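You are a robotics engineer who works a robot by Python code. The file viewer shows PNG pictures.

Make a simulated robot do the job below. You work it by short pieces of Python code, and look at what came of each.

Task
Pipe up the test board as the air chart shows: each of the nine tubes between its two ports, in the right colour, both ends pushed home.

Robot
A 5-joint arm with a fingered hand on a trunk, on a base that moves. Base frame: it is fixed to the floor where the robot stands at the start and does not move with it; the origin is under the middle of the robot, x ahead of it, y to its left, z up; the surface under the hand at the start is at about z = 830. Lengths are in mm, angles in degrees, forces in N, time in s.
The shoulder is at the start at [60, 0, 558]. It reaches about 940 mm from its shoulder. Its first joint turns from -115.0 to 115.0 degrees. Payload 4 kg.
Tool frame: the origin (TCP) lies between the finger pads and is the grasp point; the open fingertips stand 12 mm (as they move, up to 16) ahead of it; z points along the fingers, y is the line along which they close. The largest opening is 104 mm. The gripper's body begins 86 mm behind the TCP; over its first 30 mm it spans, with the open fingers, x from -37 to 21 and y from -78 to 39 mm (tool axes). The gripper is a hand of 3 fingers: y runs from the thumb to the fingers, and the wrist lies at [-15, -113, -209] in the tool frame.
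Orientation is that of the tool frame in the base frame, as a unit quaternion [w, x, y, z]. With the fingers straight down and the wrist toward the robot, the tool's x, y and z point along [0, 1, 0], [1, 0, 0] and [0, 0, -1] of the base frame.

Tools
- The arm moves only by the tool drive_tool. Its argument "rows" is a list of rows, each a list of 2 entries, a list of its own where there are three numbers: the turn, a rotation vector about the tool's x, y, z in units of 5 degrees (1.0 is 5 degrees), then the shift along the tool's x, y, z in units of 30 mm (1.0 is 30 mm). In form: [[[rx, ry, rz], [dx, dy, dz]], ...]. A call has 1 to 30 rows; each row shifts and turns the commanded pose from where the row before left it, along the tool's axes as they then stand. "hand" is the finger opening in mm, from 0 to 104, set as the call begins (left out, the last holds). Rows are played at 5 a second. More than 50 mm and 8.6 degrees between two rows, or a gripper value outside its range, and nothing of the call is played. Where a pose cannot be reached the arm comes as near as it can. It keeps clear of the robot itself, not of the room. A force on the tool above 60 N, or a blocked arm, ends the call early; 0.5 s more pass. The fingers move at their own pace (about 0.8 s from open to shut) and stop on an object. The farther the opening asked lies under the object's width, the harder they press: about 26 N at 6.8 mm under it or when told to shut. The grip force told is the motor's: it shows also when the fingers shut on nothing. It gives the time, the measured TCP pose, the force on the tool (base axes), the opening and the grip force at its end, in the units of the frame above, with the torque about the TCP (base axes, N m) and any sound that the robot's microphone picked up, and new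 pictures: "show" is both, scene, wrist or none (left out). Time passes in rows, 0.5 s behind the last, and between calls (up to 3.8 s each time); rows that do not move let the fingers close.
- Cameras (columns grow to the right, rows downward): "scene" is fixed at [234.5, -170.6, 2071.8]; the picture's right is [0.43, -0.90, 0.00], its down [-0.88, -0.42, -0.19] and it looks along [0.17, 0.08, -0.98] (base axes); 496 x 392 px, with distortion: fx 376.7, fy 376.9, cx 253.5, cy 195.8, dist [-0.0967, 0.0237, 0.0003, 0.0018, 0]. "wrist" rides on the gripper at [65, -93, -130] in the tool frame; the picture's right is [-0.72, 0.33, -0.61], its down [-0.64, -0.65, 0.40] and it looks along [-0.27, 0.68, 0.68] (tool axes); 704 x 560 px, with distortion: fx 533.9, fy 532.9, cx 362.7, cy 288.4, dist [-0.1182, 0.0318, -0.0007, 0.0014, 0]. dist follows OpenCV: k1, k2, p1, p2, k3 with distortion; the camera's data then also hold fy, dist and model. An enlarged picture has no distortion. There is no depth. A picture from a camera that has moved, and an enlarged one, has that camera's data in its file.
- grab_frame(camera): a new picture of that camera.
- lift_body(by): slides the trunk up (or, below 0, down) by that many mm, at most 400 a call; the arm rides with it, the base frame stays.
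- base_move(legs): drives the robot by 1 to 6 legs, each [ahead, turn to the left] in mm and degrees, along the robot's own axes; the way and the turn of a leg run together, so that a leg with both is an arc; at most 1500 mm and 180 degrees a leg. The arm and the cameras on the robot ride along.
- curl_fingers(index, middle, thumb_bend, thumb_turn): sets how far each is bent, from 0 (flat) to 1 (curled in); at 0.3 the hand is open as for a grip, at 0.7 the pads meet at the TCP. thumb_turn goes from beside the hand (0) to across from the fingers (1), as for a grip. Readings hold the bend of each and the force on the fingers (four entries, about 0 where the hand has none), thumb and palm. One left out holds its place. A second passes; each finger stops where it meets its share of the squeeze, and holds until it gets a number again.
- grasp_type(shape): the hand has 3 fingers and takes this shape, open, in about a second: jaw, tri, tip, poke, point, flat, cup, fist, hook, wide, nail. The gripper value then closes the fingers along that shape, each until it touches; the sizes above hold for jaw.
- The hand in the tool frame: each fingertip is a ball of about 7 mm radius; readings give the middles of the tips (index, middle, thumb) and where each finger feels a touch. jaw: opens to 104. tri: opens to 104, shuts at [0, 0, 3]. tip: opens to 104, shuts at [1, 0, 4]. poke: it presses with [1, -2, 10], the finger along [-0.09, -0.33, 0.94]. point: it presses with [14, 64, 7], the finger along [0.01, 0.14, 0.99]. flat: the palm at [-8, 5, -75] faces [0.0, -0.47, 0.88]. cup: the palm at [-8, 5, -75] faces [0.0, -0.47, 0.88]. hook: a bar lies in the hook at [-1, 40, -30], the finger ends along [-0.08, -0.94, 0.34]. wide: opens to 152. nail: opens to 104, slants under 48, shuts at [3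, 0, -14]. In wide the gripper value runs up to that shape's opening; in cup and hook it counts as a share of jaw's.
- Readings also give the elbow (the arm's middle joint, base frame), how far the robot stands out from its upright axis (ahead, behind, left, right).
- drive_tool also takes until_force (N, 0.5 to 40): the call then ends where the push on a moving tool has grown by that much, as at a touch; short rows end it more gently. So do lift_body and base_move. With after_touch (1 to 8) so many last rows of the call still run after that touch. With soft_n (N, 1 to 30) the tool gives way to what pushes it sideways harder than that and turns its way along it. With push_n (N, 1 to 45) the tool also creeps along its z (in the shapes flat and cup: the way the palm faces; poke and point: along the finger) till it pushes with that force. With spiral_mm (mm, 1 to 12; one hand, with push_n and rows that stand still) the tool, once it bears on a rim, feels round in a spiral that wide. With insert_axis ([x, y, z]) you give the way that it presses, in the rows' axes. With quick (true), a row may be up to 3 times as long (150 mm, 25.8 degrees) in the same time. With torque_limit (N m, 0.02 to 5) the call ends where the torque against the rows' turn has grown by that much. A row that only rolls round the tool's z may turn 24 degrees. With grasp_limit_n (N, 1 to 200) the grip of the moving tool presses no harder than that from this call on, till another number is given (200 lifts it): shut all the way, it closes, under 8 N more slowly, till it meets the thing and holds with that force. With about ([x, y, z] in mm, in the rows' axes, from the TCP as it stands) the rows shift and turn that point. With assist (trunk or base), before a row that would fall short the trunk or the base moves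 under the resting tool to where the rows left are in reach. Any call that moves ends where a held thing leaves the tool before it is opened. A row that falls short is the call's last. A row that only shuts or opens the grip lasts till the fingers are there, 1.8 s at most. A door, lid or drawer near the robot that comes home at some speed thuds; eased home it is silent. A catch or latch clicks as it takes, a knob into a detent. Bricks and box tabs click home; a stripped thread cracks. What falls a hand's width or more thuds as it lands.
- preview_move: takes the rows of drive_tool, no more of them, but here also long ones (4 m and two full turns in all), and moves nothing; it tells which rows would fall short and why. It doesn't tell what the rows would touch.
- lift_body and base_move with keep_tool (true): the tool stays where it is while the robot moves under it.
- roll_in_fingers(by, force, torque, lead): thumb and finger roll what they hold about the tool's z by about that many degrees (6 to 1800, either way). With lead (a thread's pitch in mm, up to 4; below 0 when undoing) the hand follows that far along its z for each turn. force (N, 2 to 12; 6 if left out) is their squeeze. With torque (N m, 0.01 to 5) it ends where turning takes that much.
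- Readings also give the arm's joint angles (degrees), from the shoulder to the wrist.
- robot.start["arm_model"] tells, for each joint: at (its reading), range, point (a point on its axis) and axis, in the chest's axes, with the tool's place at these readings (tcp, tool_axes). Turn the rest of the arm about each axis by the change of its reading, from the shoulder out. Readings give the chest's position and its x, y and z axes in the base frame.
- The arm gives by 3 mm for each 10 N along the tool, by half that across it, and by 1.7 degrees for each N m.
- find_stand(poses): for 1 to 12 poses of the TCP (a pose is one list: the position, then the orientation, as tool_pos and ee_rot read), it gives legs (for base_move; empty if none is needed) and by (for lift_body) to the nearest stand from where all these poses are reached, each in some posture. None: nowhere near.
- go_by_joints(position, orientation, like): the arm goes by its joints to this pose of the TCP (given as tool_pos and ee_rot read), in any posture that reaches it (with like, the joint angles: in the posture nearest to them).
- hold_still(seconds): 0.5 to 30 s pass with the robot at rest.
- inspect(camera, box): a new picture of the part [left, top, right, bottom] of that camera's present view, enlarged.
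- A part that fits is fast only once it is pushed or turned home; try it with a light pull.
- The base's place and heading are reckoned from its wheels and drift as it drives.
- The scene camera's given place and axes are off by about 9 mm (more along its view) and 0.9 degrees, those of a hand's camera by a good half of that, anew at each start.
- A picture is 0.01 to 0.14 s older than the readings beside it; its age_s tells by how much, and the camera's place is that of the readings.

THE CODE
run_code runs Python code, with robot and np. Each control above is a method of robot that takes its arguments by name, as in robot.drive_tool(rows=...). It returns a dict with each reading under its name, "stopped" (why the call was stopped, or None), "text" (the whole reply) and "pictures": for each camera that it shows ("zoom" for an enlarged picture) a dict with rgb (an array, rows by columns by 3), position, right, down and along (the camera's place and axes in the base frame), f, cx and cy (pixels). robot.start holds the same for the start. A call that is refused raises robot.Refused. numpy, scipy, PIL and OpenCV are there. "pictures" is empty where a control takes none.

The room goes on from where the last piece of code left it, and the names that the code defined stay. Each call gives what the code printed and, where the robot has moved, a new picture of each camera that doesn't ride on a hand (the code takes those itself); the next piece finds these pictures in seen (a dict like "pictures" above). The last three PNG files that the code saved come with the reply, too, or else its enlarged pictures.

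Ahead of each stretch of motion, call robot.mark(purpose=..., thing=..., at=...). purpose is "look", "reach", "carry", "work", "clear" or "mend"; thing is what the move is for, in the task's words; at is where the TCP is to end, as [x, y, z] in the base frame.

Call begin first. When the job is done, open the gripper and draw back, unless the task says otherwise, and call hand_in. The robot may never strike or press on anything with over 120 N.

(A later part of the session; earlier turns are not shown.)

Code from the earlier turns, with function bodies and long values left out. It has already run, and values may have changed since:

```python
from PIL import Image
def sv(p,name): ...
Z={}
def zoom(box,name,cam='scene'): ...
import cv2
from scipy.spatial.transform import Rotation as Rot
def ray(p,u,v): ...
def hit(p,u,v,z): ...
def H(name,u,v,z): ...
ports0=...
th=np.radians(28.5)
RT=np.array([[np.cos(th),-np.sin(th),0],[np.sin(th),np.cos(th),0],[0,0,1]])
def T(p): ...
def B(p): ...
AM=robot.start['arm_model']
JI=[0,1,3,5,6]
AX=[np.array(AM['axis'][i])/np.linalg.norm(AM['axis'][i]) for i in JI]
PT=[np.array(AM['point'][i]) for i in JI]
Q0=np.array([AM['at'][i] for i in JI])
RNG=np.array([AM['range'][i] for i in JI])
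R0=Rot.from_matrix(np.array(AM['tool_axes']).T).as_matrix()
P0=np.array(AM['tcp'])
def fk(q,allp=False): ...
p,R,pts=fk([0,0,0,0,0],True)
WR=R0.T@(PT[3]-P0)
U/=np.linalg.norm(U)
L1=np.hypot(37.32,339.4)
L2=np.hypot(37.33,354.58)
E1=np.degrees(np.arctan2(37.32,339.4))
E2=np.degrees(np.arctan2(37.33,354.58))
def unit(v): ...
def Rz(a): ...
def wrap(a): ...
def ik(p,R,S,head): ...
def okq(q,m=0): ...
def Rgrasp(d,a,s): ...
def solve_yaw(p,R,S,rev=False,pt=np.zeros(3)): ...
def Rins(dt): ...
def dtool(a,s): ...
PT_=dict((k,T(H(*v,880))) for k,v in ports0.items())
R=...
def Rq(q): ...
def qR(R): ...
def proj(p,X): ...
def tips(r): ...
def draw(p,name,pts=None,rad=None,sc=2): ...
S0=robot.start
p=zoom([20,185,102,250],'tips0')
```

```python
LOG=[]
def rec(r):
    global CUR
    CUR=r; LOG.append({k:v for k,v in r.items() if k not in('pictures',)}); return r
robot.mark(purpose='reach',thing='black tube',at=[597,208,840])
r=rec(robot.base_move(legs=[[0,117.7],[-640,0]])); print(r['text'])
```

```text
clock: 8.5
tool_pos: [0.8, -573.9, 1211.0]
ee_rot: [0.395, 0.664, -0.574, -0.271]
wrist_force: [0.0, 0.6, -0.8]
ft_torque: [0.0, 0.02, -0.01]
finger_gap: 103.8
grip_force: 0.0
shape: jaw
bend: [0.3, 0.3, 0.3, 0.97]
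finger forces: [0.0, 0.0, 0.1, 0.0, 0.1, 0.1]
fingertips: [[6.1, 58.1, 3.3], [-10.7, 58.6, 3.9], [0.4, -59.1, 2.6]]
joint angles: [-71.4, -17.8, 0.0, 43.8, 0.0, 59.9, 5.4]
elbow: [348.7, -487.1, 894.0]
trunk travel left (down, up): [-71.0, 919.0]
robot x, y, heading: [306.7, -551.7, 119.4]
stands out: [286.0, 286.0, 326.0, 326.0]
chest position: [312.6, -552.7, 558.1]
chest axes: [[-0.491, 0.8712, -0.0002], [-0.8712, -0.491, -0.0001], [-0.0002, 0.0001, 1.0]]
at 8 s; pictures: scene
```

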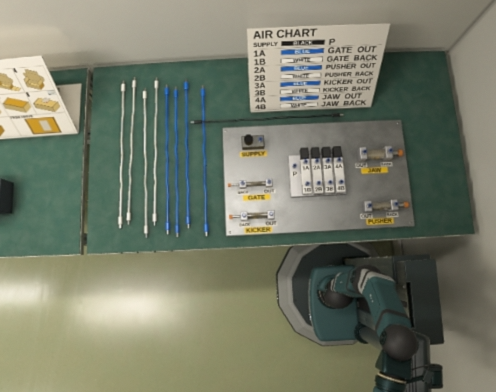

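```python
p=zoom([265,225,475,392],'rob4')
print(T(CUR['chest position']))
cp=np.array(CUR['chest position']); ca=np.array(CUR['chest axes'])
draw(p,'rob4',[cp+ca.T@np.array(v) for v in [(60,0,0),(150,-110,-100),(150,110,-100),(150,200,-100)]]+[CUR['elbow']])
```

```text
rob4 2.18 times; it has an f, cx and cy of its own (388, 496, 3) 822.3 -19.3 -63.9
[  11.  -634.9  558.1]
at 8 s; pictures: rob4.png
```

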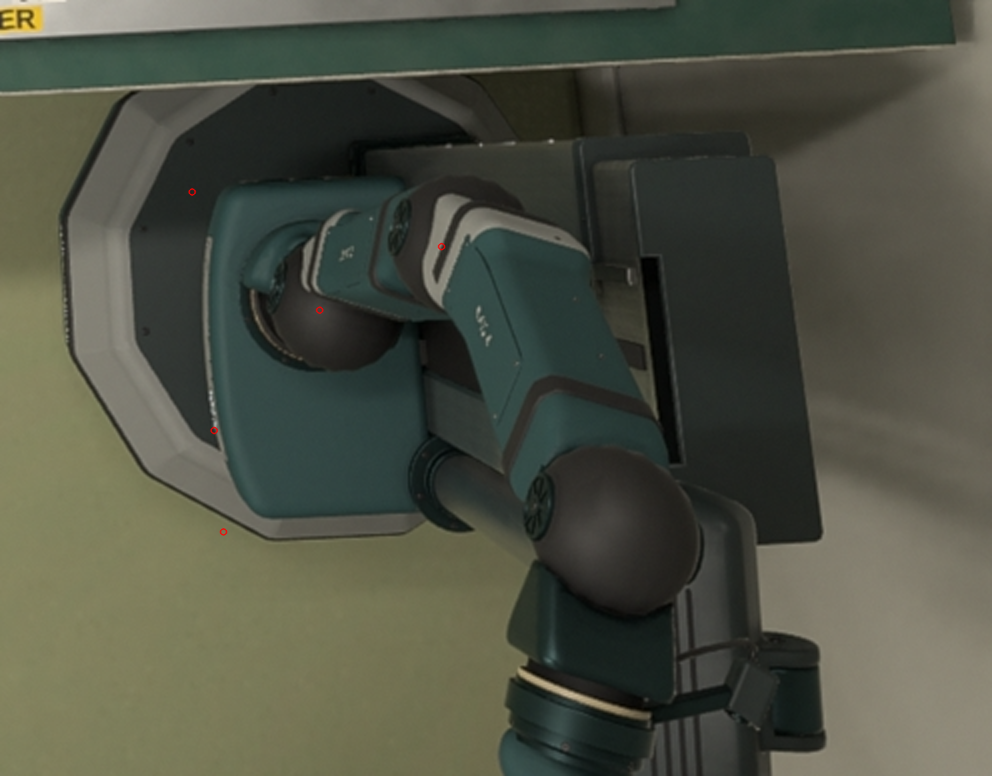

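```python
r=rec(robot.lift_body(by=400)); print(r['text'])
r=rec(robot.grasp_type(shape='nail')); print(r['text'])
r=robot.grab_frame(camera='wrist'); draw(r['pictures']['wrist'],'w0',tips(CUR),7,sc=1)
pv=robot.preview_move(rows=[[[1,0,0],[0,0,1]]]); print(pv)
```

```text
clock: 13.8
tool_pos: [2.3, -574.4, 1611.9]
ee_rot: [0.395, 0.664, -0.574, -0.27]
wrist_force: [-0.8, -0.7, 0.6]
ft_torque: [0.02, 0.01, 0.01]
finger_gap: 103.8
grip_force: 0.0
shape: jaw
bend: [0.3, 0.3, 0.3, 0.97]
finger forces: [0.0, 0.1, 0.0, 0.0, 0.0, 0.1]
fingertips: [[6.1, 58.1, 3.3], [-10.7, 58.6, 3.9], [0.4, -59.1, 2.6]]
joint angles: [-71.5, -17.6, 0.0, 43.2, 0.0, 60.3, 5.4]
elbow: [350.0, -485.8, 1291.2]
trunk travel left (down, up): [-471.0, 519.0]
robot x, y, heading: [306.6, -551.5, 119.4]
stands out: [286.0, 286.0, 326.0, 326.0]
chest position: [312.2, -552.9, 957.5]
chest axes: [[-0.4909, 0.8712, 0.0], [-0.8712, -0.4909, -0.0001], [-0.0001, -0.0001, 1.0]]
clock: 14.7
tool_pos: [2.1, -574.4, 1612.1]
ee_rot: [0.395, 0.664, -0.574, -0.27]
wrist_force: [-0.3, 0.3, 0.4]
ft_torque: [0.02, -0.01, 0.0]
finger_gap: 97.8
grip_force: 0.0
shape: nail
bend: [0.31, 0.92, 0.3, 0.97]
finger forces: [0.1, 0.1, 0.0, 0.0, 0.0, 0.0]
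fingertips: [[-0.9, 58.2, 3.0], [-9.5, -4.1, -46.0], [0.4, -59.1, 2.6]]
joint angles: [-71.5, -17.5, 0.0, 43.1, 0.0, 60.3, 5.4]
elbow: [350.0, -485.8, 1291.2]
trunk travel left (down, up): [-471.0, 519.0]
robot x, y, heading: [306.6, -551.5, 119.4]
stands out: [286.0, 286.0, 326.0, 326.0]
chest position: [312.3, -552.9, 957.4]
chest axes: [[-0.4909, 0.8712, 0.0], [-0.8712, -0.4909, -0.0001], [-0.0001, -0.0001, 1.0]]
{'stopped': None, 'text': 'every row is in reach\nfingertips at the last pose, as now bent (base frame): [[-60.0, -583.0, 1639.0], [13.0, -561.0, 1621.0], [13.0, -578.0, 1547.0]]', 'every row is in reach': '', 'fingertips at the last pose, as now bent (base frame)': [[-60.0, -583.0, 1639.0], [13.0, -561.0, 1621.0], [13.0, -578.0, 1547.0]], 'pictures': {}}
at 15 s; pictures: scene, w0.png
```

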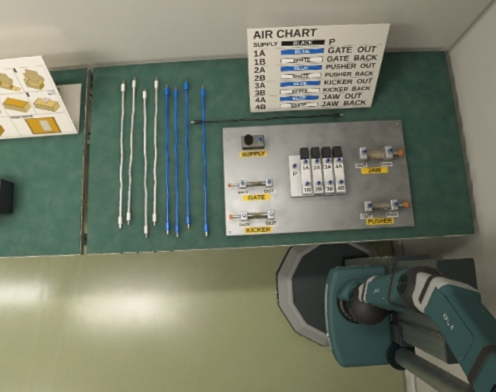

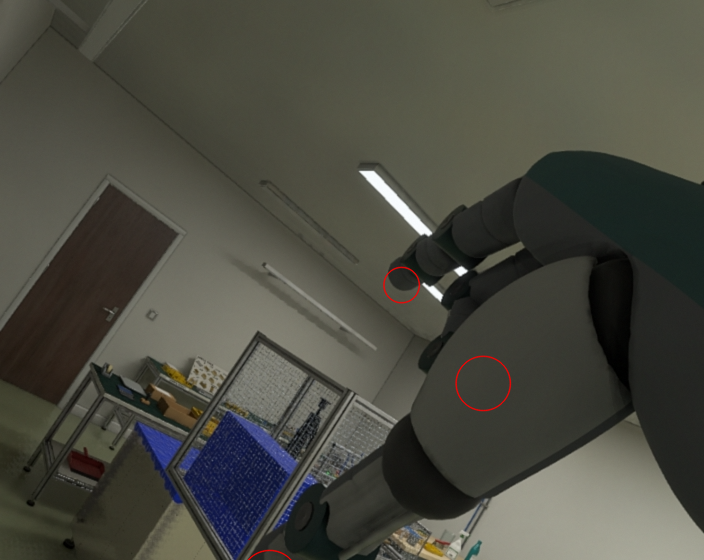

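```python
def Ry(a): return Rot.from_euler('y',a,degrees=True).as_matrix()
R00=np.array([[0,-U[2],U[1]],[1,0,0],[0,U[1],U[2]]])
def st(r=None):
    r=r or CUR
    ca=np.array(r['chest axes']); S=T(np.array(r['chest position'])+60*ca[0]); hd=np.degrees(np.arctan2(ca[0][1],ca[0][0])-th)
    return T(r['tool_pos']),RT.T@Rq(r['ee_rot']),S,hd
def pose(p,pit,q7,S,pt=np.zeros(3)):
    M=Ry(pit)@Rz(q7)@R00; e=(M@(pt-WR))[1]; r=np.asarray(p)-S
    br=np.degrees(np.arctan2(r[1],r[0])-np.arcsin(e/np.hypot(r[0],r[1])))
    R=Rz(br)@M; return np.asarray(p)-R@pt,R
def spec(p,R,S):
    W=p+R@WR; r=W-S; br=np.degrees(np.arctan2(r[1],r[0])); M=Rz(-br)@R; u=M@U
    pit=np.degrees(np.arctan2(u[0],u[2]))%360
    N=Ry(-pit)@M@R00.T; return pit,np.degrees(np.arctan2(N[1,0]-N[0,1],N[0,0]+N[1,1]))
def spec_dir(dt,dw,p,S,near):
    """pitch and roll that best turn tool vector dt into world vector dw"""
    from scipy.optimize import least_squares
    f=lambda v: pose(p,v[0],v[1],S)[1]@unit(dt)-unit(dw)
    s=least_squares(f,near); return s.x[0],s.x[1],np.degrees(np.linalg.norm(s.fun))
def rows_of(poses,p0,R0_):
    rows=[]
    for p,R in poses:
        rows.append([list(np.degrees(Rot.from_matrix(R0_.T@R).as_rotvec())/5),list(R0_.T@(p-p0)/30)]); p0,R0_=p,R
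    return [[[float(x) for x in a],[float(x) for x in b]] for a,b in rows]
p,R,S,hd=st(); print(p,S,hd,spec(p,R,S),ik(p,R,S,hd))
pv=robot.preview_move(rows=[[[6,0,0],[0,0,5]]]); print(pv['text'])
Rb=Rq(CUR['ee_rot']); R1=Rb@Rot.from_rotvec([np.radians(30),0,0]).as_matrix(); ft=np.array(CUR['fingertips'])
print(CUR['tool_pos']+Rb@[0,0,150]+ft@R1.T, CUR['tool_pos']+R1@[0,0,150]+ft@R1.T)
pg=np.array([625,-102,837.]); dpl=T(H('tfar',766,579,836)-H('tfar',873,576,836)); print(unit(dpl)*100)
for a in (50,53,56,59):
    R=Rgrasp(dpl,a,1); print(a,ik(pg,R,S,hd))
```

```text
[-272.2 -505.8 1612.1] [   9.7 -574.9  957.4] 90.9002010954715 (np.float64(85.99296276257185), np.float64(5.386255624760146)) (array([-72.6, -17.2,  42.5,  60.8,   5.4]), np.float64(-1.0927205511106381))
would fall short: row 1 (row 1: the arm is stretched; short by 84.0 mm and 17.0 degrees; no clear posture reaches the last pose from here; with assist the robot looks for a place from which the rows are in reach)
fingertips at the last pose, as now bent (base frame): [[-173.0, -614.0, 1555.0], [-99.0, -588.0, 1570.0], [-69.0, -598.0, 1501.0]]
[[-172.6 -613.9 1554.4]
 [ -98.3 -588.9 1568.9]
 [ -68.7 -599.7 1501.8]] [[-115.1 -607.5 1502.7]
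 [ -40.8 -582.5 1517.1]
 [ -11.2 -593.2 1450.1]]
[  2.1 100.    0. ]
50 (array([57.5, 49.1, 74.3,  4.5, 50.8]), np.float64(4.595212954104327))
53 (array([56.8, 49.3, 72.6,  7.8, 49.3]), np.float64(2.562813019068482))
56 (array([56.2, 49.5, 70.8, 11.1, 47.8]), np.float64(0.4817269134122028))
59 (array([55.5, 50. , 68.9, 14.4, 46.5]), np.float64(-1.6408164298851375))
at 17 s; pictures: scene
```

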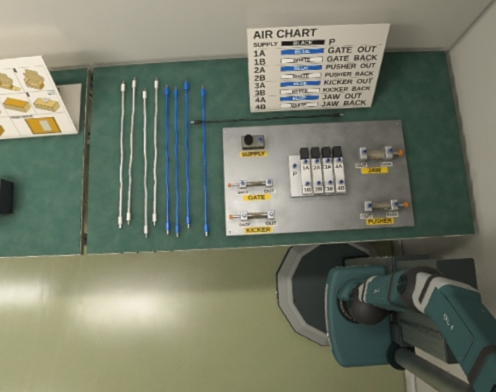

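```python
def FL(v): return [float(x) for x in v]
p,R,S,hd=st()
pit,q7=spec(pg,Rgrasp(dpl,56.5,1),S); print(pit,q7)
p1,R1=pose(pg+[-15,-25,130],pit,q7,S); q1,_=ik(p1,R1,S,hd); print(q1)
robot.mark(purpose='reach',thing='black tube, first plug',at=FL(B(pg)))
try:
    r=rec(robot.go_by_joints(position=FL(B(p1)),orientation=qR(RT@R1),like=FL([q1[0],q1[1],0,q1[2],0,q1[3],q1[4]]))); print(r['text'])
except robot.Refused as e: print('refused',e)
```

```text
131.75661962615388 47.604530616302895
[56.9 36.6 71.5 23.7 47.6]
clock: 22.2
tool_pos: [596.1, 180.3, 966.2]
ee_rot: [-0.244, 0.505, 0.814, 0.152]
wrist_force: [0.5, -0.4, 0.4]
ft_torque: [0.01, 0.0, -0.01]
finger_gap: 97.8
grip_force: 0.1
shape: nail
bend: [0.31, 0.93, 0.3, 0.97]
finger forces: [0.0, 0.1, 0.1, 0.0, 0.1, 0.1]
fingertips: [[-0.9, 58.2, 3.0], [-8.7, -2.9, -47.6], [0.3, -60.3, 2.0]]
joint angles: [56.9, 36.5, 0.0, 71.4, 0.0, 23.9, 47.7]
elbow: [392.0, -291.3, 1205.7]
trunk travel left (down, up): [-471.0, 519.0]
robot x, y, heading: [306.6, -551.5, 119.4]
stands out: [515.0, 286.0, 326.0, 674.0]
chest position: [312.4, -552.8, 957.4]
chest axes: [[-0.4909, 0.8712, 0.0], [-0.8712, -0.4909, 0.0001], [0.0001, 0.0, 1.0]]
at 22 s; pictures: scene
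```

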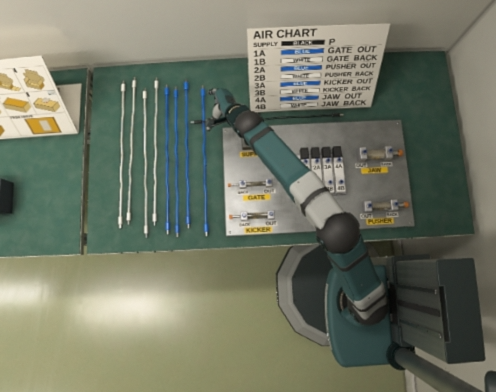

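```python
VIEWS={}
def snap(name,cam='wrist',box=None,pts=None,rad=7,sc=None):
    if box is None: p=robot.grab_frame(camera=cam)['pictures'][cam]
    else: p=robot.inspect(camera=cam,box=[int(x) for x in box])['pictures']['zoom']
    p=dict(p); p['state']=LOG[-1]; p['cam']=cam; VIEWS[name]=p; Z[name]=p
    draw(p,name,pts,rad,sc=sc or (2 if cam=='scene' else 1)); return p
snap('w1',pts=tips(CUR),sc=2)
snap('s1','scene',[175,80,257,145],pts=tips(CUR))
```

```text
at 25 s; pictures: w1.png, s1.png
```

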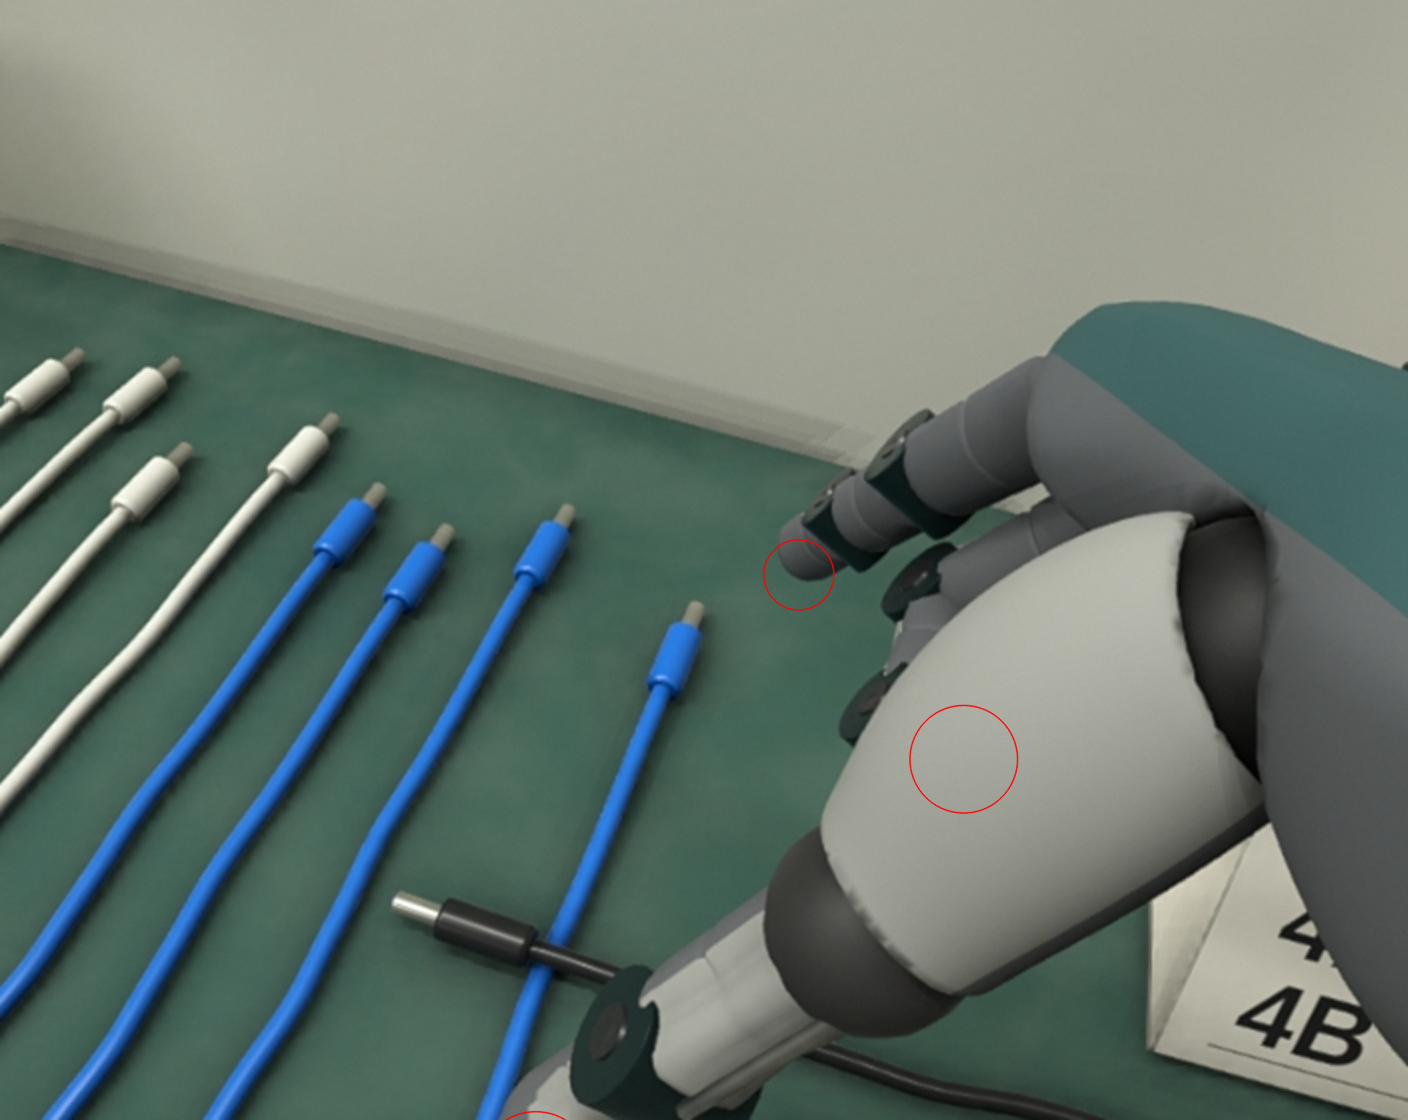

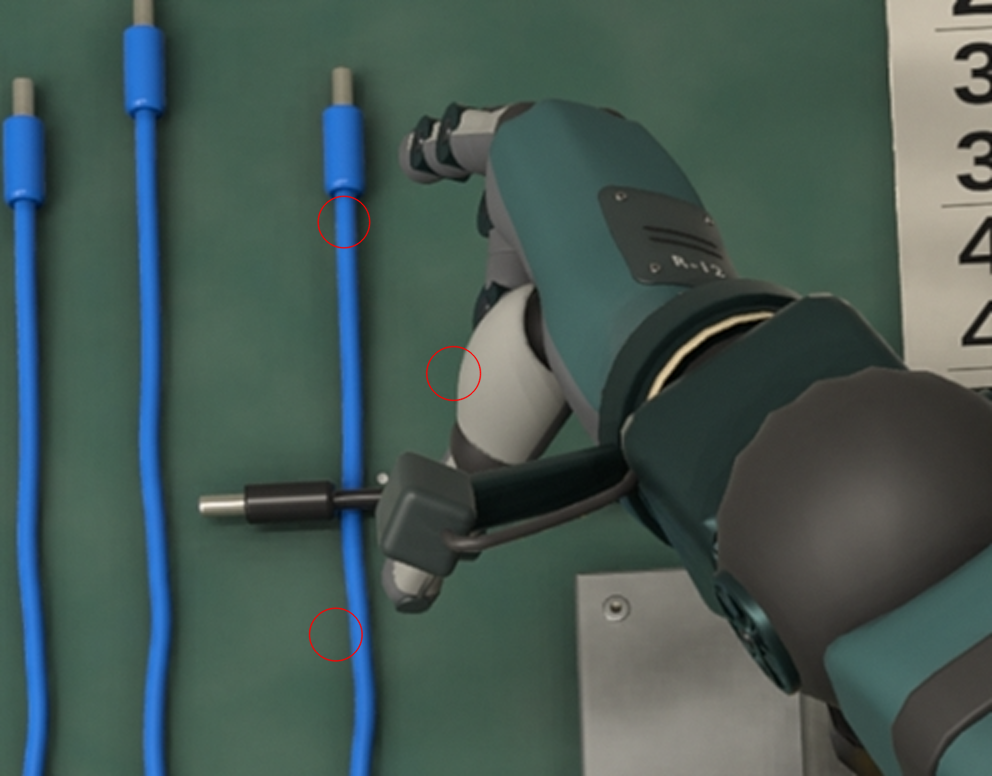

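```python
from scipy.optimize import least_squares
# world = table-aligned frame; stand k maps odometry (table-aligned) to world
STAND=1
for n in Z:
    Z[n].setdefault('cam','scene'); Z[n].setdefault('state',{k:v for k,v in S0.items() if k!='pictures'}); Z[n].setdefault('stand',1 if n in('w1','s1') else 0)
pw=Z['w1']; Rb=Rq(pw['state']['ee_rot'])
WC_R=Rb.T@np.c_[pw['right'],pw['down'],pw['along']]; WC_p=Rb.T@(pw['position']-np.array(pw['state']['tool_pos']))
WC_R=Rot.from_matrix(WC_R).as_matrix(); print(WC_p,WC_R.T*100)
ps=S0['pictures']['scene']; SC_p=T(ps['position']); SC_R=Rot.from_matrix(RT.T@np.c_[ps['right'],ps['down'],ps['along']]).as_matrix()
def rv(v): return Rot.from_rotvec(np.radians(v)).as_matrix()
CAL=dict(sc=np.zeros(6),wc=np.zeros(6),zt=np.array([830.]),st0=np.zeros(3),st1=np.zeros(3))
LM={}; OBS=[]; ZPRI={}; HOBS=[]
def o2w(k,state,C=None):
    C=C or CAL; v=C['st%d'%k]; c=T(state['chest position']); c[2]=0; Rr=Rz(v[2]); return Rr,c-Rr@c+[v[0],v[1],0]
def toolw(state,k,C=None):
    Rr,t=o2w(k,state,C); return Rr@T(state['tool_pos'])+t, Rr@RT.T@Rq(state['ee_rot'])
def camw(v,C=None):
    C=C or CAL
    if v['cam']=='scene': return SC_p+C['sc'][:3], SC_R@rv(C['sc'][3:])
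    p,R=toolw(v['state'],v['stand'],C); return p+R@(WC_p+C['wc'][:3]), R@WC_R@rv(C['wc'][3:])
def pix(v,c):
    c=np.atleast_2d(c); x=c[:,0]/c[:,2]; y=c[:,1]/c[:,2]
    if v.get('dist') is not None:
        k1,k2,p1,p2,k3=v['dist']; r2=x*x+y*y; f=1+k1*r2+k2*r2*r2
        x,y=x*f+2*p1*x*y+p2*(r2+2*x*x), y*f+p1*(r2+2*y*y)+2*p2*x*y
    return np.c_[v['f']*x+v['cx'],v.get('fy',v['f'])*y+v['cy']]
def pw_(v,X,C=None):
    o,R=camw(v,C); return pix(v,(np.atleast_2d(X)-o)@R)
def rayw(v,u,w):
    o,R=camw(v); q=dict(v); q.update(position=o,right=R[:,0],down=R[:,1],along=R[:,2]); return ray(q,u,w)
def HW(name,u,w,z,sc=2):
    o,d=rayw(Z[name],(u+0.5)/sc-0.5,(w+0.5)/sc-0.5); return o+d*(z-o[2])/d[2]
def ob(view,lm,u,w,sc=2,sig=0.7,z=None,dz=None):
    OBS.append((view,lm,(u+0.5)/sc-0.5,(w+0.5)/sc-0.5,sig))
    if lm not in LM: LM[lm]=HW(view,u,w,z or 836,sc)
    if dz is not None: ZPRI[lm]=dz
def hob(view,loc,u,w,sc=2,sig=3): HOBS.append((view,np.array(loc,float),(u+0.5)/sc-0.5,(w+0.5)/sc-0.5,sig))
PRI=dict(sc=[7,7,10,.6,.6,.6],wc=[4,4,4,.4,.4,.4],zt=[4.],st0=[.1,.1,.01]); ZT=[830.]
EXTRA=[]
def ba(verbose=True):
    ks=list(CAL); ls=list(LM); x0=np.concatenate([CAL[k] for k in ks]+[LM[l] for l in ls])
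    byv={}
    for o in OBS: byv.setdefault(o[0],[]).append(o)
    def un(x):
        C={};i=0
        for k in ks: n=len(CAL[k]); C[k]=x[i:i+n]; i+=n
        return C,{l:x[i+3*j:i+3*j+3] for j,l in enumerate(ls)}
    def f(x):
        C,L=un(x); e=[]
        for vn,os_ in byv.items():
            e.append(((pw_(Z[vn],np.array([L[o[1]] for o in os_]),C)-np.array([o[2:4] for o in os_]))/np.array([[o[4]] for o in os_])).ravel())
        for vn,loc,u,w,sg in HOBS:
            v=Z[vn]; p,R=toolw(v['state'],v['stand'],C); e.append((pw_(v,p+R@loc,C)[0]-[u,w])/sg)
        for k in ks: e.append((C[k]-(ZT if k=='zt' else 0))/np.array(PRI.get(k,[40,40,2])))
        for l,(dz,sg) in ZPRI.items(): e.append([(L[l][2]-C['zt'][0]-dz)/sg])
        for l in ls: e.append([(L[l][2]-870)/200])
        for g in EXTRA: e.append(np.atleast_1d(g(C,L)))
        return np.concatenate(e)
    s=least_squares(f,x0,loss='soft_l1',f_scale=2); C,L=un(s.x); CAL.update({k:v.copy() for k,v in C.items()}); LM.update({k:v.copy() for k,v in L.items()})
    if verbose:
        print('cost',s.cost,len(s.fun)); print({k:np.round(v,2).tolist() for k,v in CAL.items()})
        for vn,os_ in byv.items():
            e=pw_(Z[vn],np.array([LM[o[1]] for o in os_]))-np.array([o[2:4] for o in os_]); print(vn,'rms',np.sqrt((e**2).mean()).round(2),[(o[1],x.round(1).tolist()) for o,x in zip(os_,e) if abs(x).max()>2.5*o[4]])
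        for vn,loc,u,w,sg in HOBS:
            v=Z[vn]; p,R=toolw(v['state'],v['stand']); print('hand',vn,loc,pw_(v,p+R@loc)[0]-[u,w])
    return s
for n,a,b in zip(['fw1','fw2','fw3','fw4','fb1','fb2','fb3','fb4','blk'],[(131,183),(237,152),(335,255),(444,157),(541,226),(627,246),(721,176),(877,238),(767,579)],[(80,353),(176,361),(187,447),(335,417),(381,487),(448,528),(569,508),(697,605),(396,901)]):
    ob('tfar',n,*a,dz=(6.2,0.3 if n!='blk' else 2)); ob('w1',n,*b)
ob('supply','chartL',739,154,dz=(0,1.5)); ob('w1','chartL',1153,1050)
ft=Z['s1']['state']['fingertips']; hob('s1',ft[0],424,160,sig=3); hob('s1',ft[2],409,586,sig=3); hob('w1',ft[0],808,551,sig=3)
ft=S0['fingertips']; hob('tips0',ft[0],243,250,sig=5); hob('tips0',ft[1],313,182,sig=5)
ba(); print(LM)
```

```text
[  66.2  -92.3 -132.5] [[-72.1  32.6 -61.2]
 [-64.  -65.4  40.5]
 [-26.8  68.3  67.9]]
cost 4.943524949108497 89
{'sc': [-0.13, -2.77, -8.82, -0.61, -0.02, -0.08], 'wc': [-1.85, -3.25, 3.17, 0.03, 0.14, -0.17], 'zt': [829.84], 'st0': [0.0, 0.0, 0.0], 'st1': [-13.7, -12.2, -1.17]}
tfar rms 0.18 []
w1 rms 0.21 []
supply rms 0.27 []
hand s1 [-0.9 58.2  3. ] [1.2 2. ]
hand s1 [  0.3 -60.3   2. ] [ 0.8 -2.2]
hand w1 [-0.9 58.2  3. ] [-1.9  0.6]
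hand tips0 [ 6.1 58.1  3.3] [ 0.9 -1.3]
hand tips0 [-10.7  58.6   3.9] [-0.2  1.5]
{'fw1': array([796.5, 171.4, 836.1]), 'fw2': array([807.5, 130.7, 836.1]), 'fw3': array([762.5,  92.7, 836. ]), 'fw4': array([801.2,  50.6, 836. ]), 'fb1': array([770.7,  13.3, 836. ]), 'fb2': array([760.6, -19.5, 836. ]), 'fb3': array([787.8, -56. , 836. ]), 'fb4': array([ 758.9, -115.4,  836. ]), 'blk': array([622.5, -70.6, 836.5]), 'chartL': array([ 650.4, -280.5,  830.7])}
at 25 s; pictures: none, as the robot has not moved
```

```python
from scipy.interpolate import PchipInterpolator
def sw(r=None):
    """tool pose, shoulder and heading in the world"""
    r=r or CUR; Rr,t=o2w(STAND,r); p,R,S,hd=st(r); return Rr@p+t,Rr@R,Rr@S+t,hd+CAL['st%d'%STAND][2]
def w2b(p): Rr,t=o2w(STAND,CUR); return FL(B(Rr.T@(np.asarray(p,float)-t)))
def plan(wps,step=42,rstep=7.5,pt=np.zeros(3),ease=True):
    p,R,S,hd=sw(); pit,q7=spec(p,R,S); K=[np.r_[p+R@pt,pit,q7]]
    for w in wps:
        K.append(np.r_[w[0],w[1] if len(w)>1 and w[1] is not None else K[-1][3],w[2] if len(w)>2 and w[2] is not None else K[-1][4]])
    K=np.array(K); dk=np.diff(K,axis=0); s=np.r_[0,np.cumsum(np.maximum(np.linalg.norm(dk[:,:3],axis=1)/step,np.linalg.norm(dk[:,3:],axis=1)/rstep)+1e-3)]
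    f=PchipInterpolator(s,K) if len(K)>2 else (lambda t: K[0]+(K[1]-K[0])*t/s[-1])
    ts=np.linspace(0,s[-1],400); P=[pose(k[:3],k[3],k[4],S,pt) for k in map(f,ts)]
    c=np.r_[0,np.cumsum([max(np.linalg.norm(b[0]-a[0])/step,np.degrees(Rot.from_matrix(a[1].T@b[1]).magnitude())/rstep) for a,b in zip(P,P[1:])])]
    tot=max(c[-1],1e-6)
    if ease and tot>2:
        n=int(np.ceil(tot+1.0)); w=np.ones(n); w[0]=.6; w[-1]=.4
    else: n=max(1,int(np.ceil(tot))); w=np.ones(n)
    tt=np.interp(np.cumsum(w)/w.sum()*tot,c,ts); tt[-1]=s[-1]
    poses=[pose(k[:3],k[3],k[4],S,pt) for k in map(f,tt)]
    for pp,RR in poses:
        q,_=ik(pp,RR,S,hd)
        if not okq(q): print('WARN reach',pp,q)
    return poses
def show(r):
    p,R,S,hd=sw(r); print('t',r['clock'],'stop',r['stopped'],'| p',p,'spec',np.array(spec(p,R,S)),'F',T(r['wrist_force']),'M',np.round(T(r['ft_torque'])*1000),'gap',r['finger_gap'],'grip',r['grip_force'],'ff',r['finger forces'])
    std=('clock','tool_pos','ee_rot','wrist_force','ft_torque','finger_gap','grip_force','shape','bend','finger forces','fingertips','joint angles','elbow','trunk travel','robot x, y','stands out','chest ')
    for l in r['text'].split('\n'):
        if not l.startswith(std): print('   >',l)
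def run(poses,hand=None,**kw):
    p,R,S,hd=sw(); rows=rows_of(poses,p,R)
    while rows:
        n=len(rows) if len(rows)<=30 else (len(rows)+1)//2 if len(rows)<=60 else 30
        a=dict(kw); 
        if hand is not None: a['hand']=hand
        r=rec(robot.drive_tool(rows=rows[:n],**a)); rows=rows[n:]; show(r)
        if r['stopped']: break
    return r
def go(wps,hand=None,step=42,rstep=7.5,pt=np.zeros(3),**kw): return run(plan(wps,step,rstep,pt),hand,**kw)
def tipsw(r=None):
    r=r or CUR; p,R=toolw(r,STAND); return p+np.array(r['fingertips'])@R.T
def draww(v,name,pts=None,rad=None,sc=2,lines=()):
    im=cv2.resize(np.asarray(v['rgb']).astype(np.uint8),None,fx=sc,fy=sc,interpolation=cv2.INTER_CUBIC); o,R=camw(v)
    if pts is not None:
        pts=np.atleast_2d(pts); rads=np.broadcast_to(rad if rad is not None else 0,len(pts))
        for X,q,rd in zip(pts,pw_(v,pts),rads):
            c=(q+0.5)*sc-0.5; dep=(X-o)@R[:,2]
            if dep<=0 or abs(c).max()>5000: continue
            cv2.circle(im,(int(c[0]*16),int(c[1]*16)),int(16*(rd*v['f']/dep*sc if rd else 3)),(255,0,0),1,cv2.LINE_AA,4)
    for L in lines:
        q=((pw_(v,np.array(L))+0.5)*sc-0.5)
        if abs(q).max()<5000: cv2.polylines(im,[(q*16).astype(np.int32)],False,(255,255,0),1,cv2.LINE_AA,4)
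    Image.fromarray(im).save(name+'.png')
def snap(name,cam='wrist',box=None,pts=None,rad=None,sc=2,at=None,half=None,lines=()):
    if at is not None:
        v=dict(S0['pictures'][cam]); v.update(cam=cam,state=LOG[-1],stand=STAND); c=pw_(v,at)[0]; half=half or (41 if cam=='scene' else 130)
        Wd,Ht=(496,392) if cam=='scene' else (704,560); hy=half*0.79
        c=[np.clip(c[0],half,Wd-half),np.clip(c[1],hy,Ht-hy)]; box=[c[0]-half,c[1]-hy,c[0]+half,c[1]+hy]
    if box is None: p=robot.grab_frame(camera=cam)['pictures'][cam]
    else: p=robot.inspect(camera=cam,box=[int(round(x)) for x in box])['pictures']['zoom']
    p=dict(p); p.update(state=LOG[-1],cam=cam,stand=STAND); Z[name]=p
    if sc: draww(p,name,pts,rad,sc,lines)
    return p
a_=HW('supply',152,255,837); b_=HW('supply',232,251,839); print(a_,b_)
pg=(a_+b_)/2; dpl=unit(a_-b_)
p,R,S,hd=sw(); pit,q7,e=spec_dir(dtool(56,1),[dpl[0],dpl[1],0],pg,S,[131,47]); print(pit,q7,e,pose(pg,pit,q7,S)[1][:,1]*100)
r=go([(pg+[0,0,35],131.7,47.6)],hand=28); print(r['fingertips'],r['bend'])
snap('w2',pts=np.r_[tipsw(),[a_,b_]],rad=[7,7,7,0,0]); snap('s2','scene',at=pg,pts=np.r_[tipsw(),[a_,b_]],rad=[7,7,7,0,0]);
```

```text
[621.6 -83.9 837. ] [ 620.8 -110.7  839. ]
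132.16239412364158 48.96489508084009 3.0370136926978662e-05 [100.   -2.7  -1.5]
t 28.2 stop None | p [620.8 -99.  873.5] spec [131.7  47.6] F [0.5 0.1 0.6] M [-9.  5. 20.] gap 35.6 grip 0.1 ff [0.0, 0.0, 0.0, 0.0, 0.0, 0.0]
   > joints allow a turn about the tool's z of: [0.0, 0.0]
[[1.2, 22.0, -13.9], [-8.7, -2.9, -47.6], [1.7, -24.7, -14.1]] [0.7, 0.93, 0.43, 1.0]
at 28 s; pictures: scene, w2.png, s2.png
```

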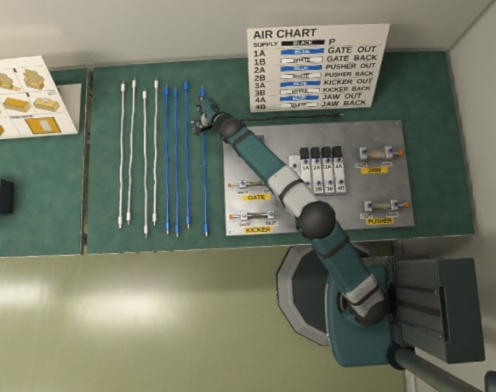

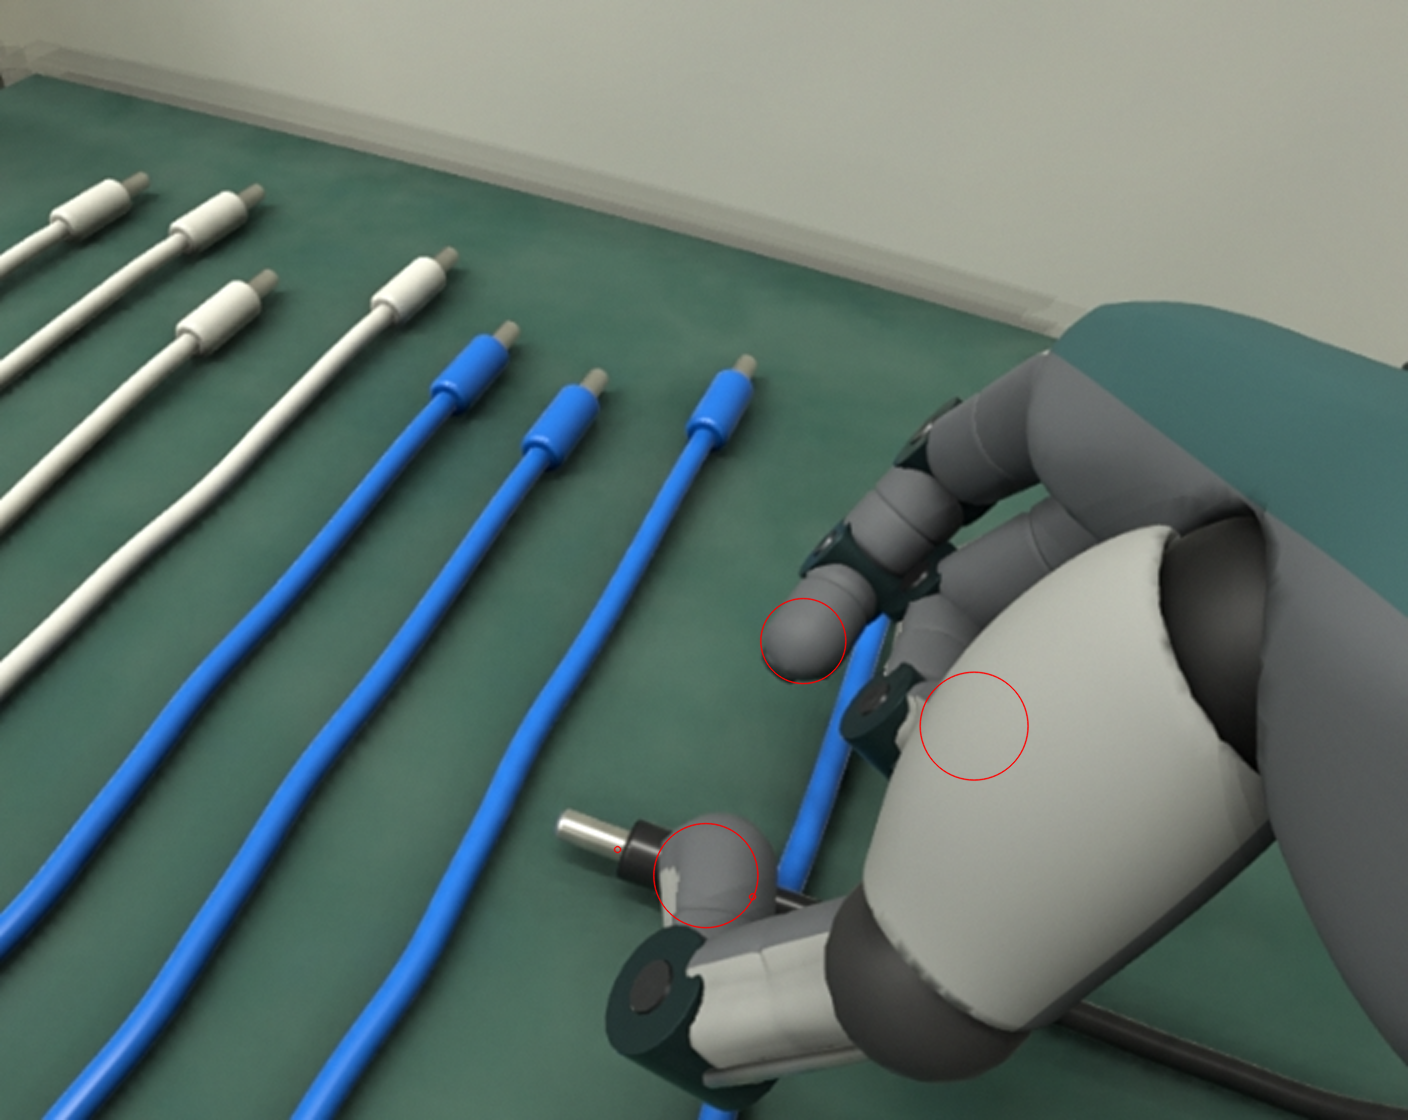

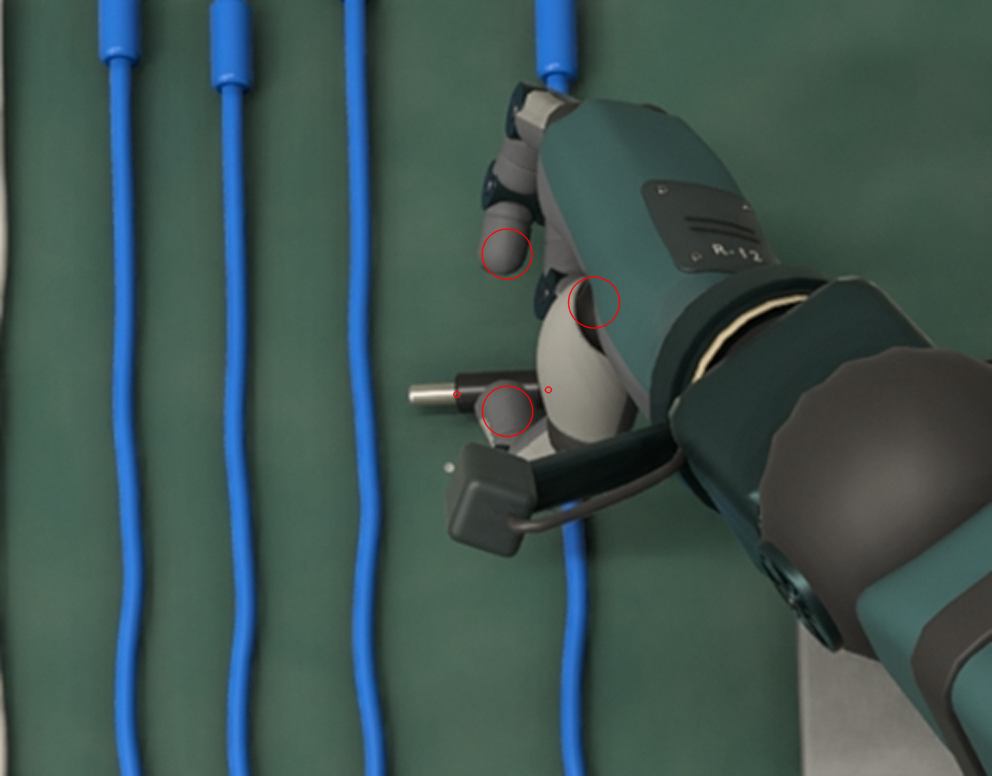

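```python
for n,b in zip(['fw1','fw2','fw3','fw4','fb1','fb2','fb3','blk'],[(144,178),(259,190),(272,276),(452,253),(513,327),(599,374),(748,360),(563,821)]): ob('w2',n,*b,sig=0.8)
ft=Z['s2']['state']['fingertips']; hob('w2',ft[0],804,640,sig=1.5); hob('w2',ft[2],717,870,sig=3); hob('s2',ft[0],504,250,sig=1.5); hob('s2',ft[2],505,409,sig=1.5)
ob('s2','blk',410,395)
HOBS[:]=[h if h[0] not in('s1','w1') else h[:4]+(6,) for h in HOBS]
ba(); print(LM['blk'])
ob('supply','blkb',232,251); ob('w1','blkb',528,945,sig=1.5); ob('supply','blkf',152,255); ob('w2','blkf',632,848,sig=1.5); ob('w1','blkf',444,918,sig=1.5); ba(False); print(LM['blk'],LM['blkf'],LM['blkb'])
```

```text
cost 9.512630712208049 115
{'sc': [-1.67, 1.34, -7.94, -0.41, 0.23, -0.23], 'wc': [0.93, -6.49, 2.88, 0.12, 0.85, -0.14], 'zt': [831.27], 'st0': [0.0, -0.0, -0.0], 'st1': [-5.75, -17.61, -0.66]}
tfar rms 0.24 []
w1 rms 0.26 []
supply rms 0.31 []
w2 rms 0.23 []
s2 rms 0.34 []
hand s1 [-0.9 58.2  3. ] [-0.1  0.8]
hand s1 [  0.3 -60.3   2. ] [ 1.1 -4.2]
hand w1 [-0.9 58.2  3. ] [-2.   1.1]
hand tips0 [ 6.1 58.1  3.3] [ 0.4 -1.2]
hand tips0 [-10.7  58.6   3.9] [-0.5  1.6]
hand w2 [  1.2  22.  -13.9] [ 0.7 -0.1]
hand w2 [  1.7 -24.7 -14.1] [-1.7 -0.5]
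hand s2 [  1.2  22.  -13.9] [-0.2  1.2]
hand s2 [  1.7 -24.7 -14.1] [0.1 0.1]
[624.1 -71.7 838.8]
[622.9 -71.8 839.3] [622.6 -85.5 839.4] [ 609.4 -115.6  872. ]
at 28 s; pictures: none, as the robot has not moved
```

```python
OBS[:]=[o for o in OBS if o[1]!='blkb']; LM.pop('blkb'); ba(False); print(LM['blk'],LM['blkf'],CAL)
PN=np.array([2,-1.2,-14.])
pg=LM['blkf']+[-0.4,-13.5,0]
r=go([(pg+[0,0,14],132,48.5),(pg,132,48.5)],pt=PN,step=20,until_force=4); print(tipsw(),pg)
snap('w3',at=pg,pts=tipsw(),rad=7,sc=1); snap('s3','scene',at=pg,pts=tipsw(),rad=7);
```

```text
[623.6 -71.4 839.2] [623.2 -85.2 839.4] {'sc': array([-1.5,  1.2, -8.5, -0.4,  0.2, -0.2]), 'wc': array([ 1.1, -6.6,  2.8,  0.1,  0.9, -0.1]), 'zt': array([831.4]), 'st0': array([ 0., -0., -0.]), 'st1': array([ -6.5, -16.7,  -0.7])}
t 30.4 stop None | p [624.1 -92.  827.3] spec [131.9  48.2] F [-0.8  0.2  2. ] M [-35.  19.   0.] gap 28.6 grip 0.0 ff [0.0, 0.1, 0.0, 0.0, 0.1, 0.0]
   > joints allow a turn about the tool's z of: [0.0, 0.0]
[[ 645.3  -97.9  839.5]
 [ 620.3 -125.8  862. ]
 [ 602.2  -98.7  841.8]] [622.8 -98.7 839.4]
at 31 s; pictures: scene, w3.png, s3.png
```

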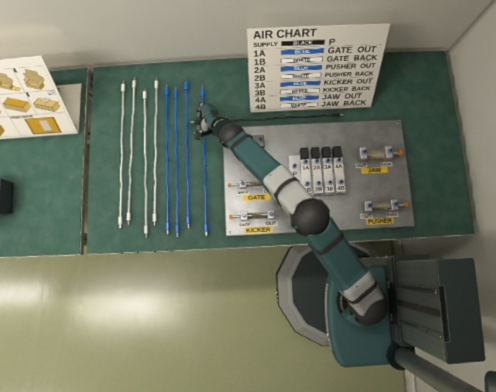

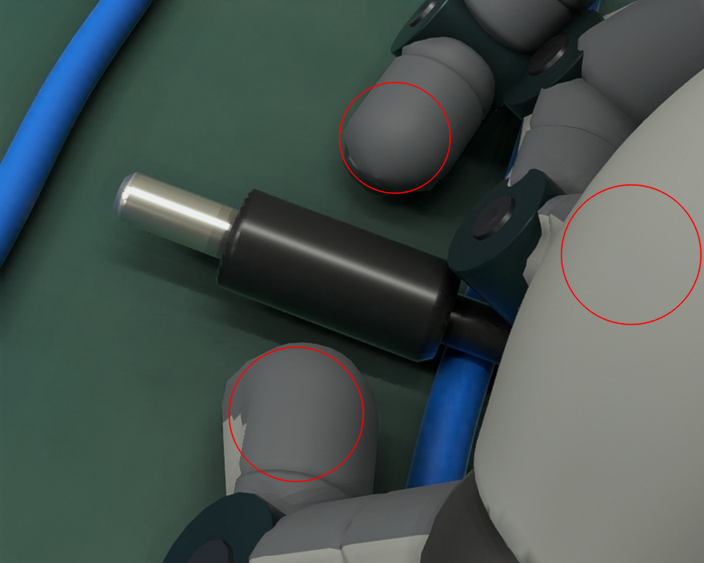

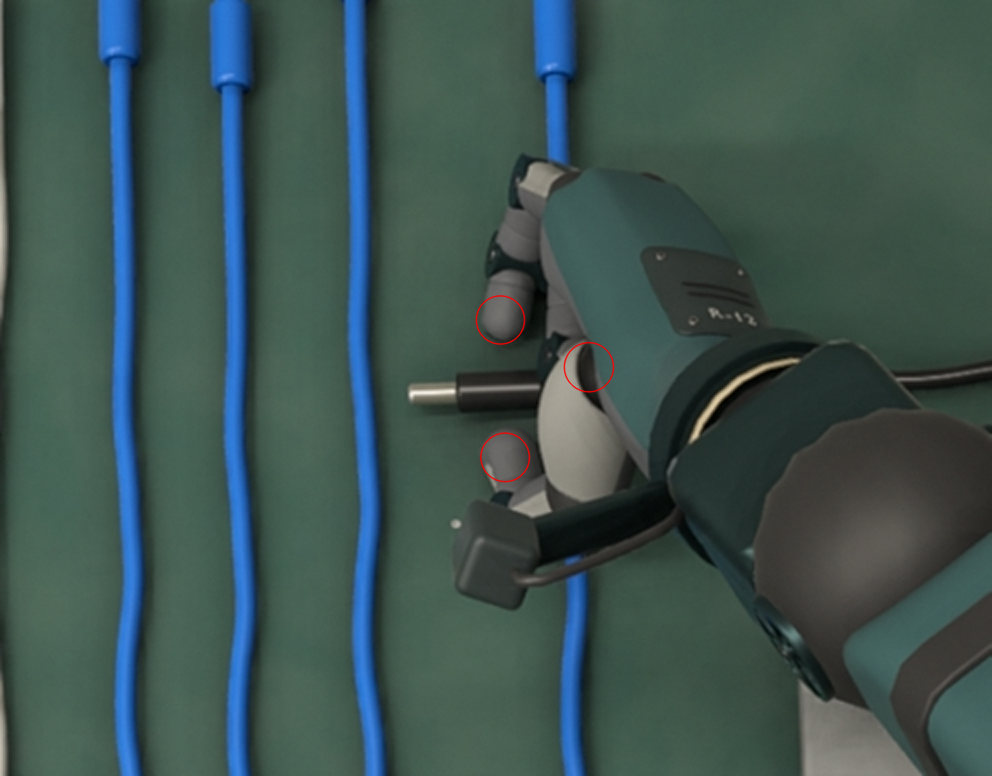

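```python
Z0=[[0,0,0],[0,0,0]]
p,R,S,hd=sw()
r=run([(p+[0,0,-1],R),(p+[0,0,-1],R)],hand=0,grasp_limit_n=7); print(r['fingertips'])
r=rec(robot.drive_tool(rows=[Z0],hand=0,grasp_limit_n=200)); show(r); print(r['text'])
snap('w4',at=pg,pts=tipsw(),rad=7,sc=1); snap('s4','scene',at=pg,pts=tipsw(),rad=7);
```

```text
t 31.6 stop None | p [623.8 -92.  825.9] spec [132.  48.] F [-0.5  0.3  1.9] M [-76.   7.  10.] gap 14.1 grip 0.0 ff [0.0, 0.0, 0.0, 0.0, 0.1, 0.0]
   > joints allow a turn about the tool's z of: [0.0, 0.0]
[[3.0, 12.1, -14.2], [-8.9, -3.8, -47.6], [2.7, -16.3, -14.5]]
t 32.3 stop None | p [623.6 -92.2 825.4] spec [132.  48.] F [-0.2 -0.4  0.2] M [-10. -18. -10.] gap 5.3 grip 26.8 ff [21.4, 0.0, 0.0, 0.0, 22.5, 0.1]
   > mean force: [-0.64, 0.61, 1.76]
   > touch: [[4.0, 3.9, -12.1], -, [2.8, -8.1, -12.5]]
   > joints allow a turn about the tool's z of: [0.0, 0.0]
clock: 32.3
tool_pos: [580.0, 237.7, 825.4]
ee_rot: [-0.249, 0.487, 0.825, 0.144]
wrist_force: [0.0, -0.4, 0.2]
mean force: [-0.64, 0.61, 1.76]
ft_torque: [0.0, -0.02, -0.01]
finger_gap: 5.3
grip_force: 26.8
shape: nail
bend: [0.75, 0.95, 0.5, 1.0]
finger forces: [21.4, 0.0, 0.0, 0.0, 22.5, 0.1]
fingertips: [[3.8, 7.8, -14.2], [-8.9, -3.3, -50.6], [2.5, -11.8, -15.6]]
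touch: [[4.0, 3.9, -12.1], -, [2.8, -8.1, -12.5]]
joint angles: [54.0, 54.3, 0.0, 63.5, 0.0, 14.3, 48.0]
elbow: [408.3, -230.2, 1125.4]
joints allow a turn about the tool's z of: [0.0, 0.0]
trunk travel left (down, up): [-471.0, 519.0]
robot x, y, heading: [306.7, -551.5, 119.4]
stands out: [563.0, 286.0, 326.0, 674.0]
chest position: [312.3, -552.9, 957.4]
chest axes: [[-0.4908, 0.8713, 0.0], [-0.8713, -0.4908, -0.0001], [0.0, -0.0001, 1.0]]
at 32 s; pictures: scene, w4.png, s4.png
```

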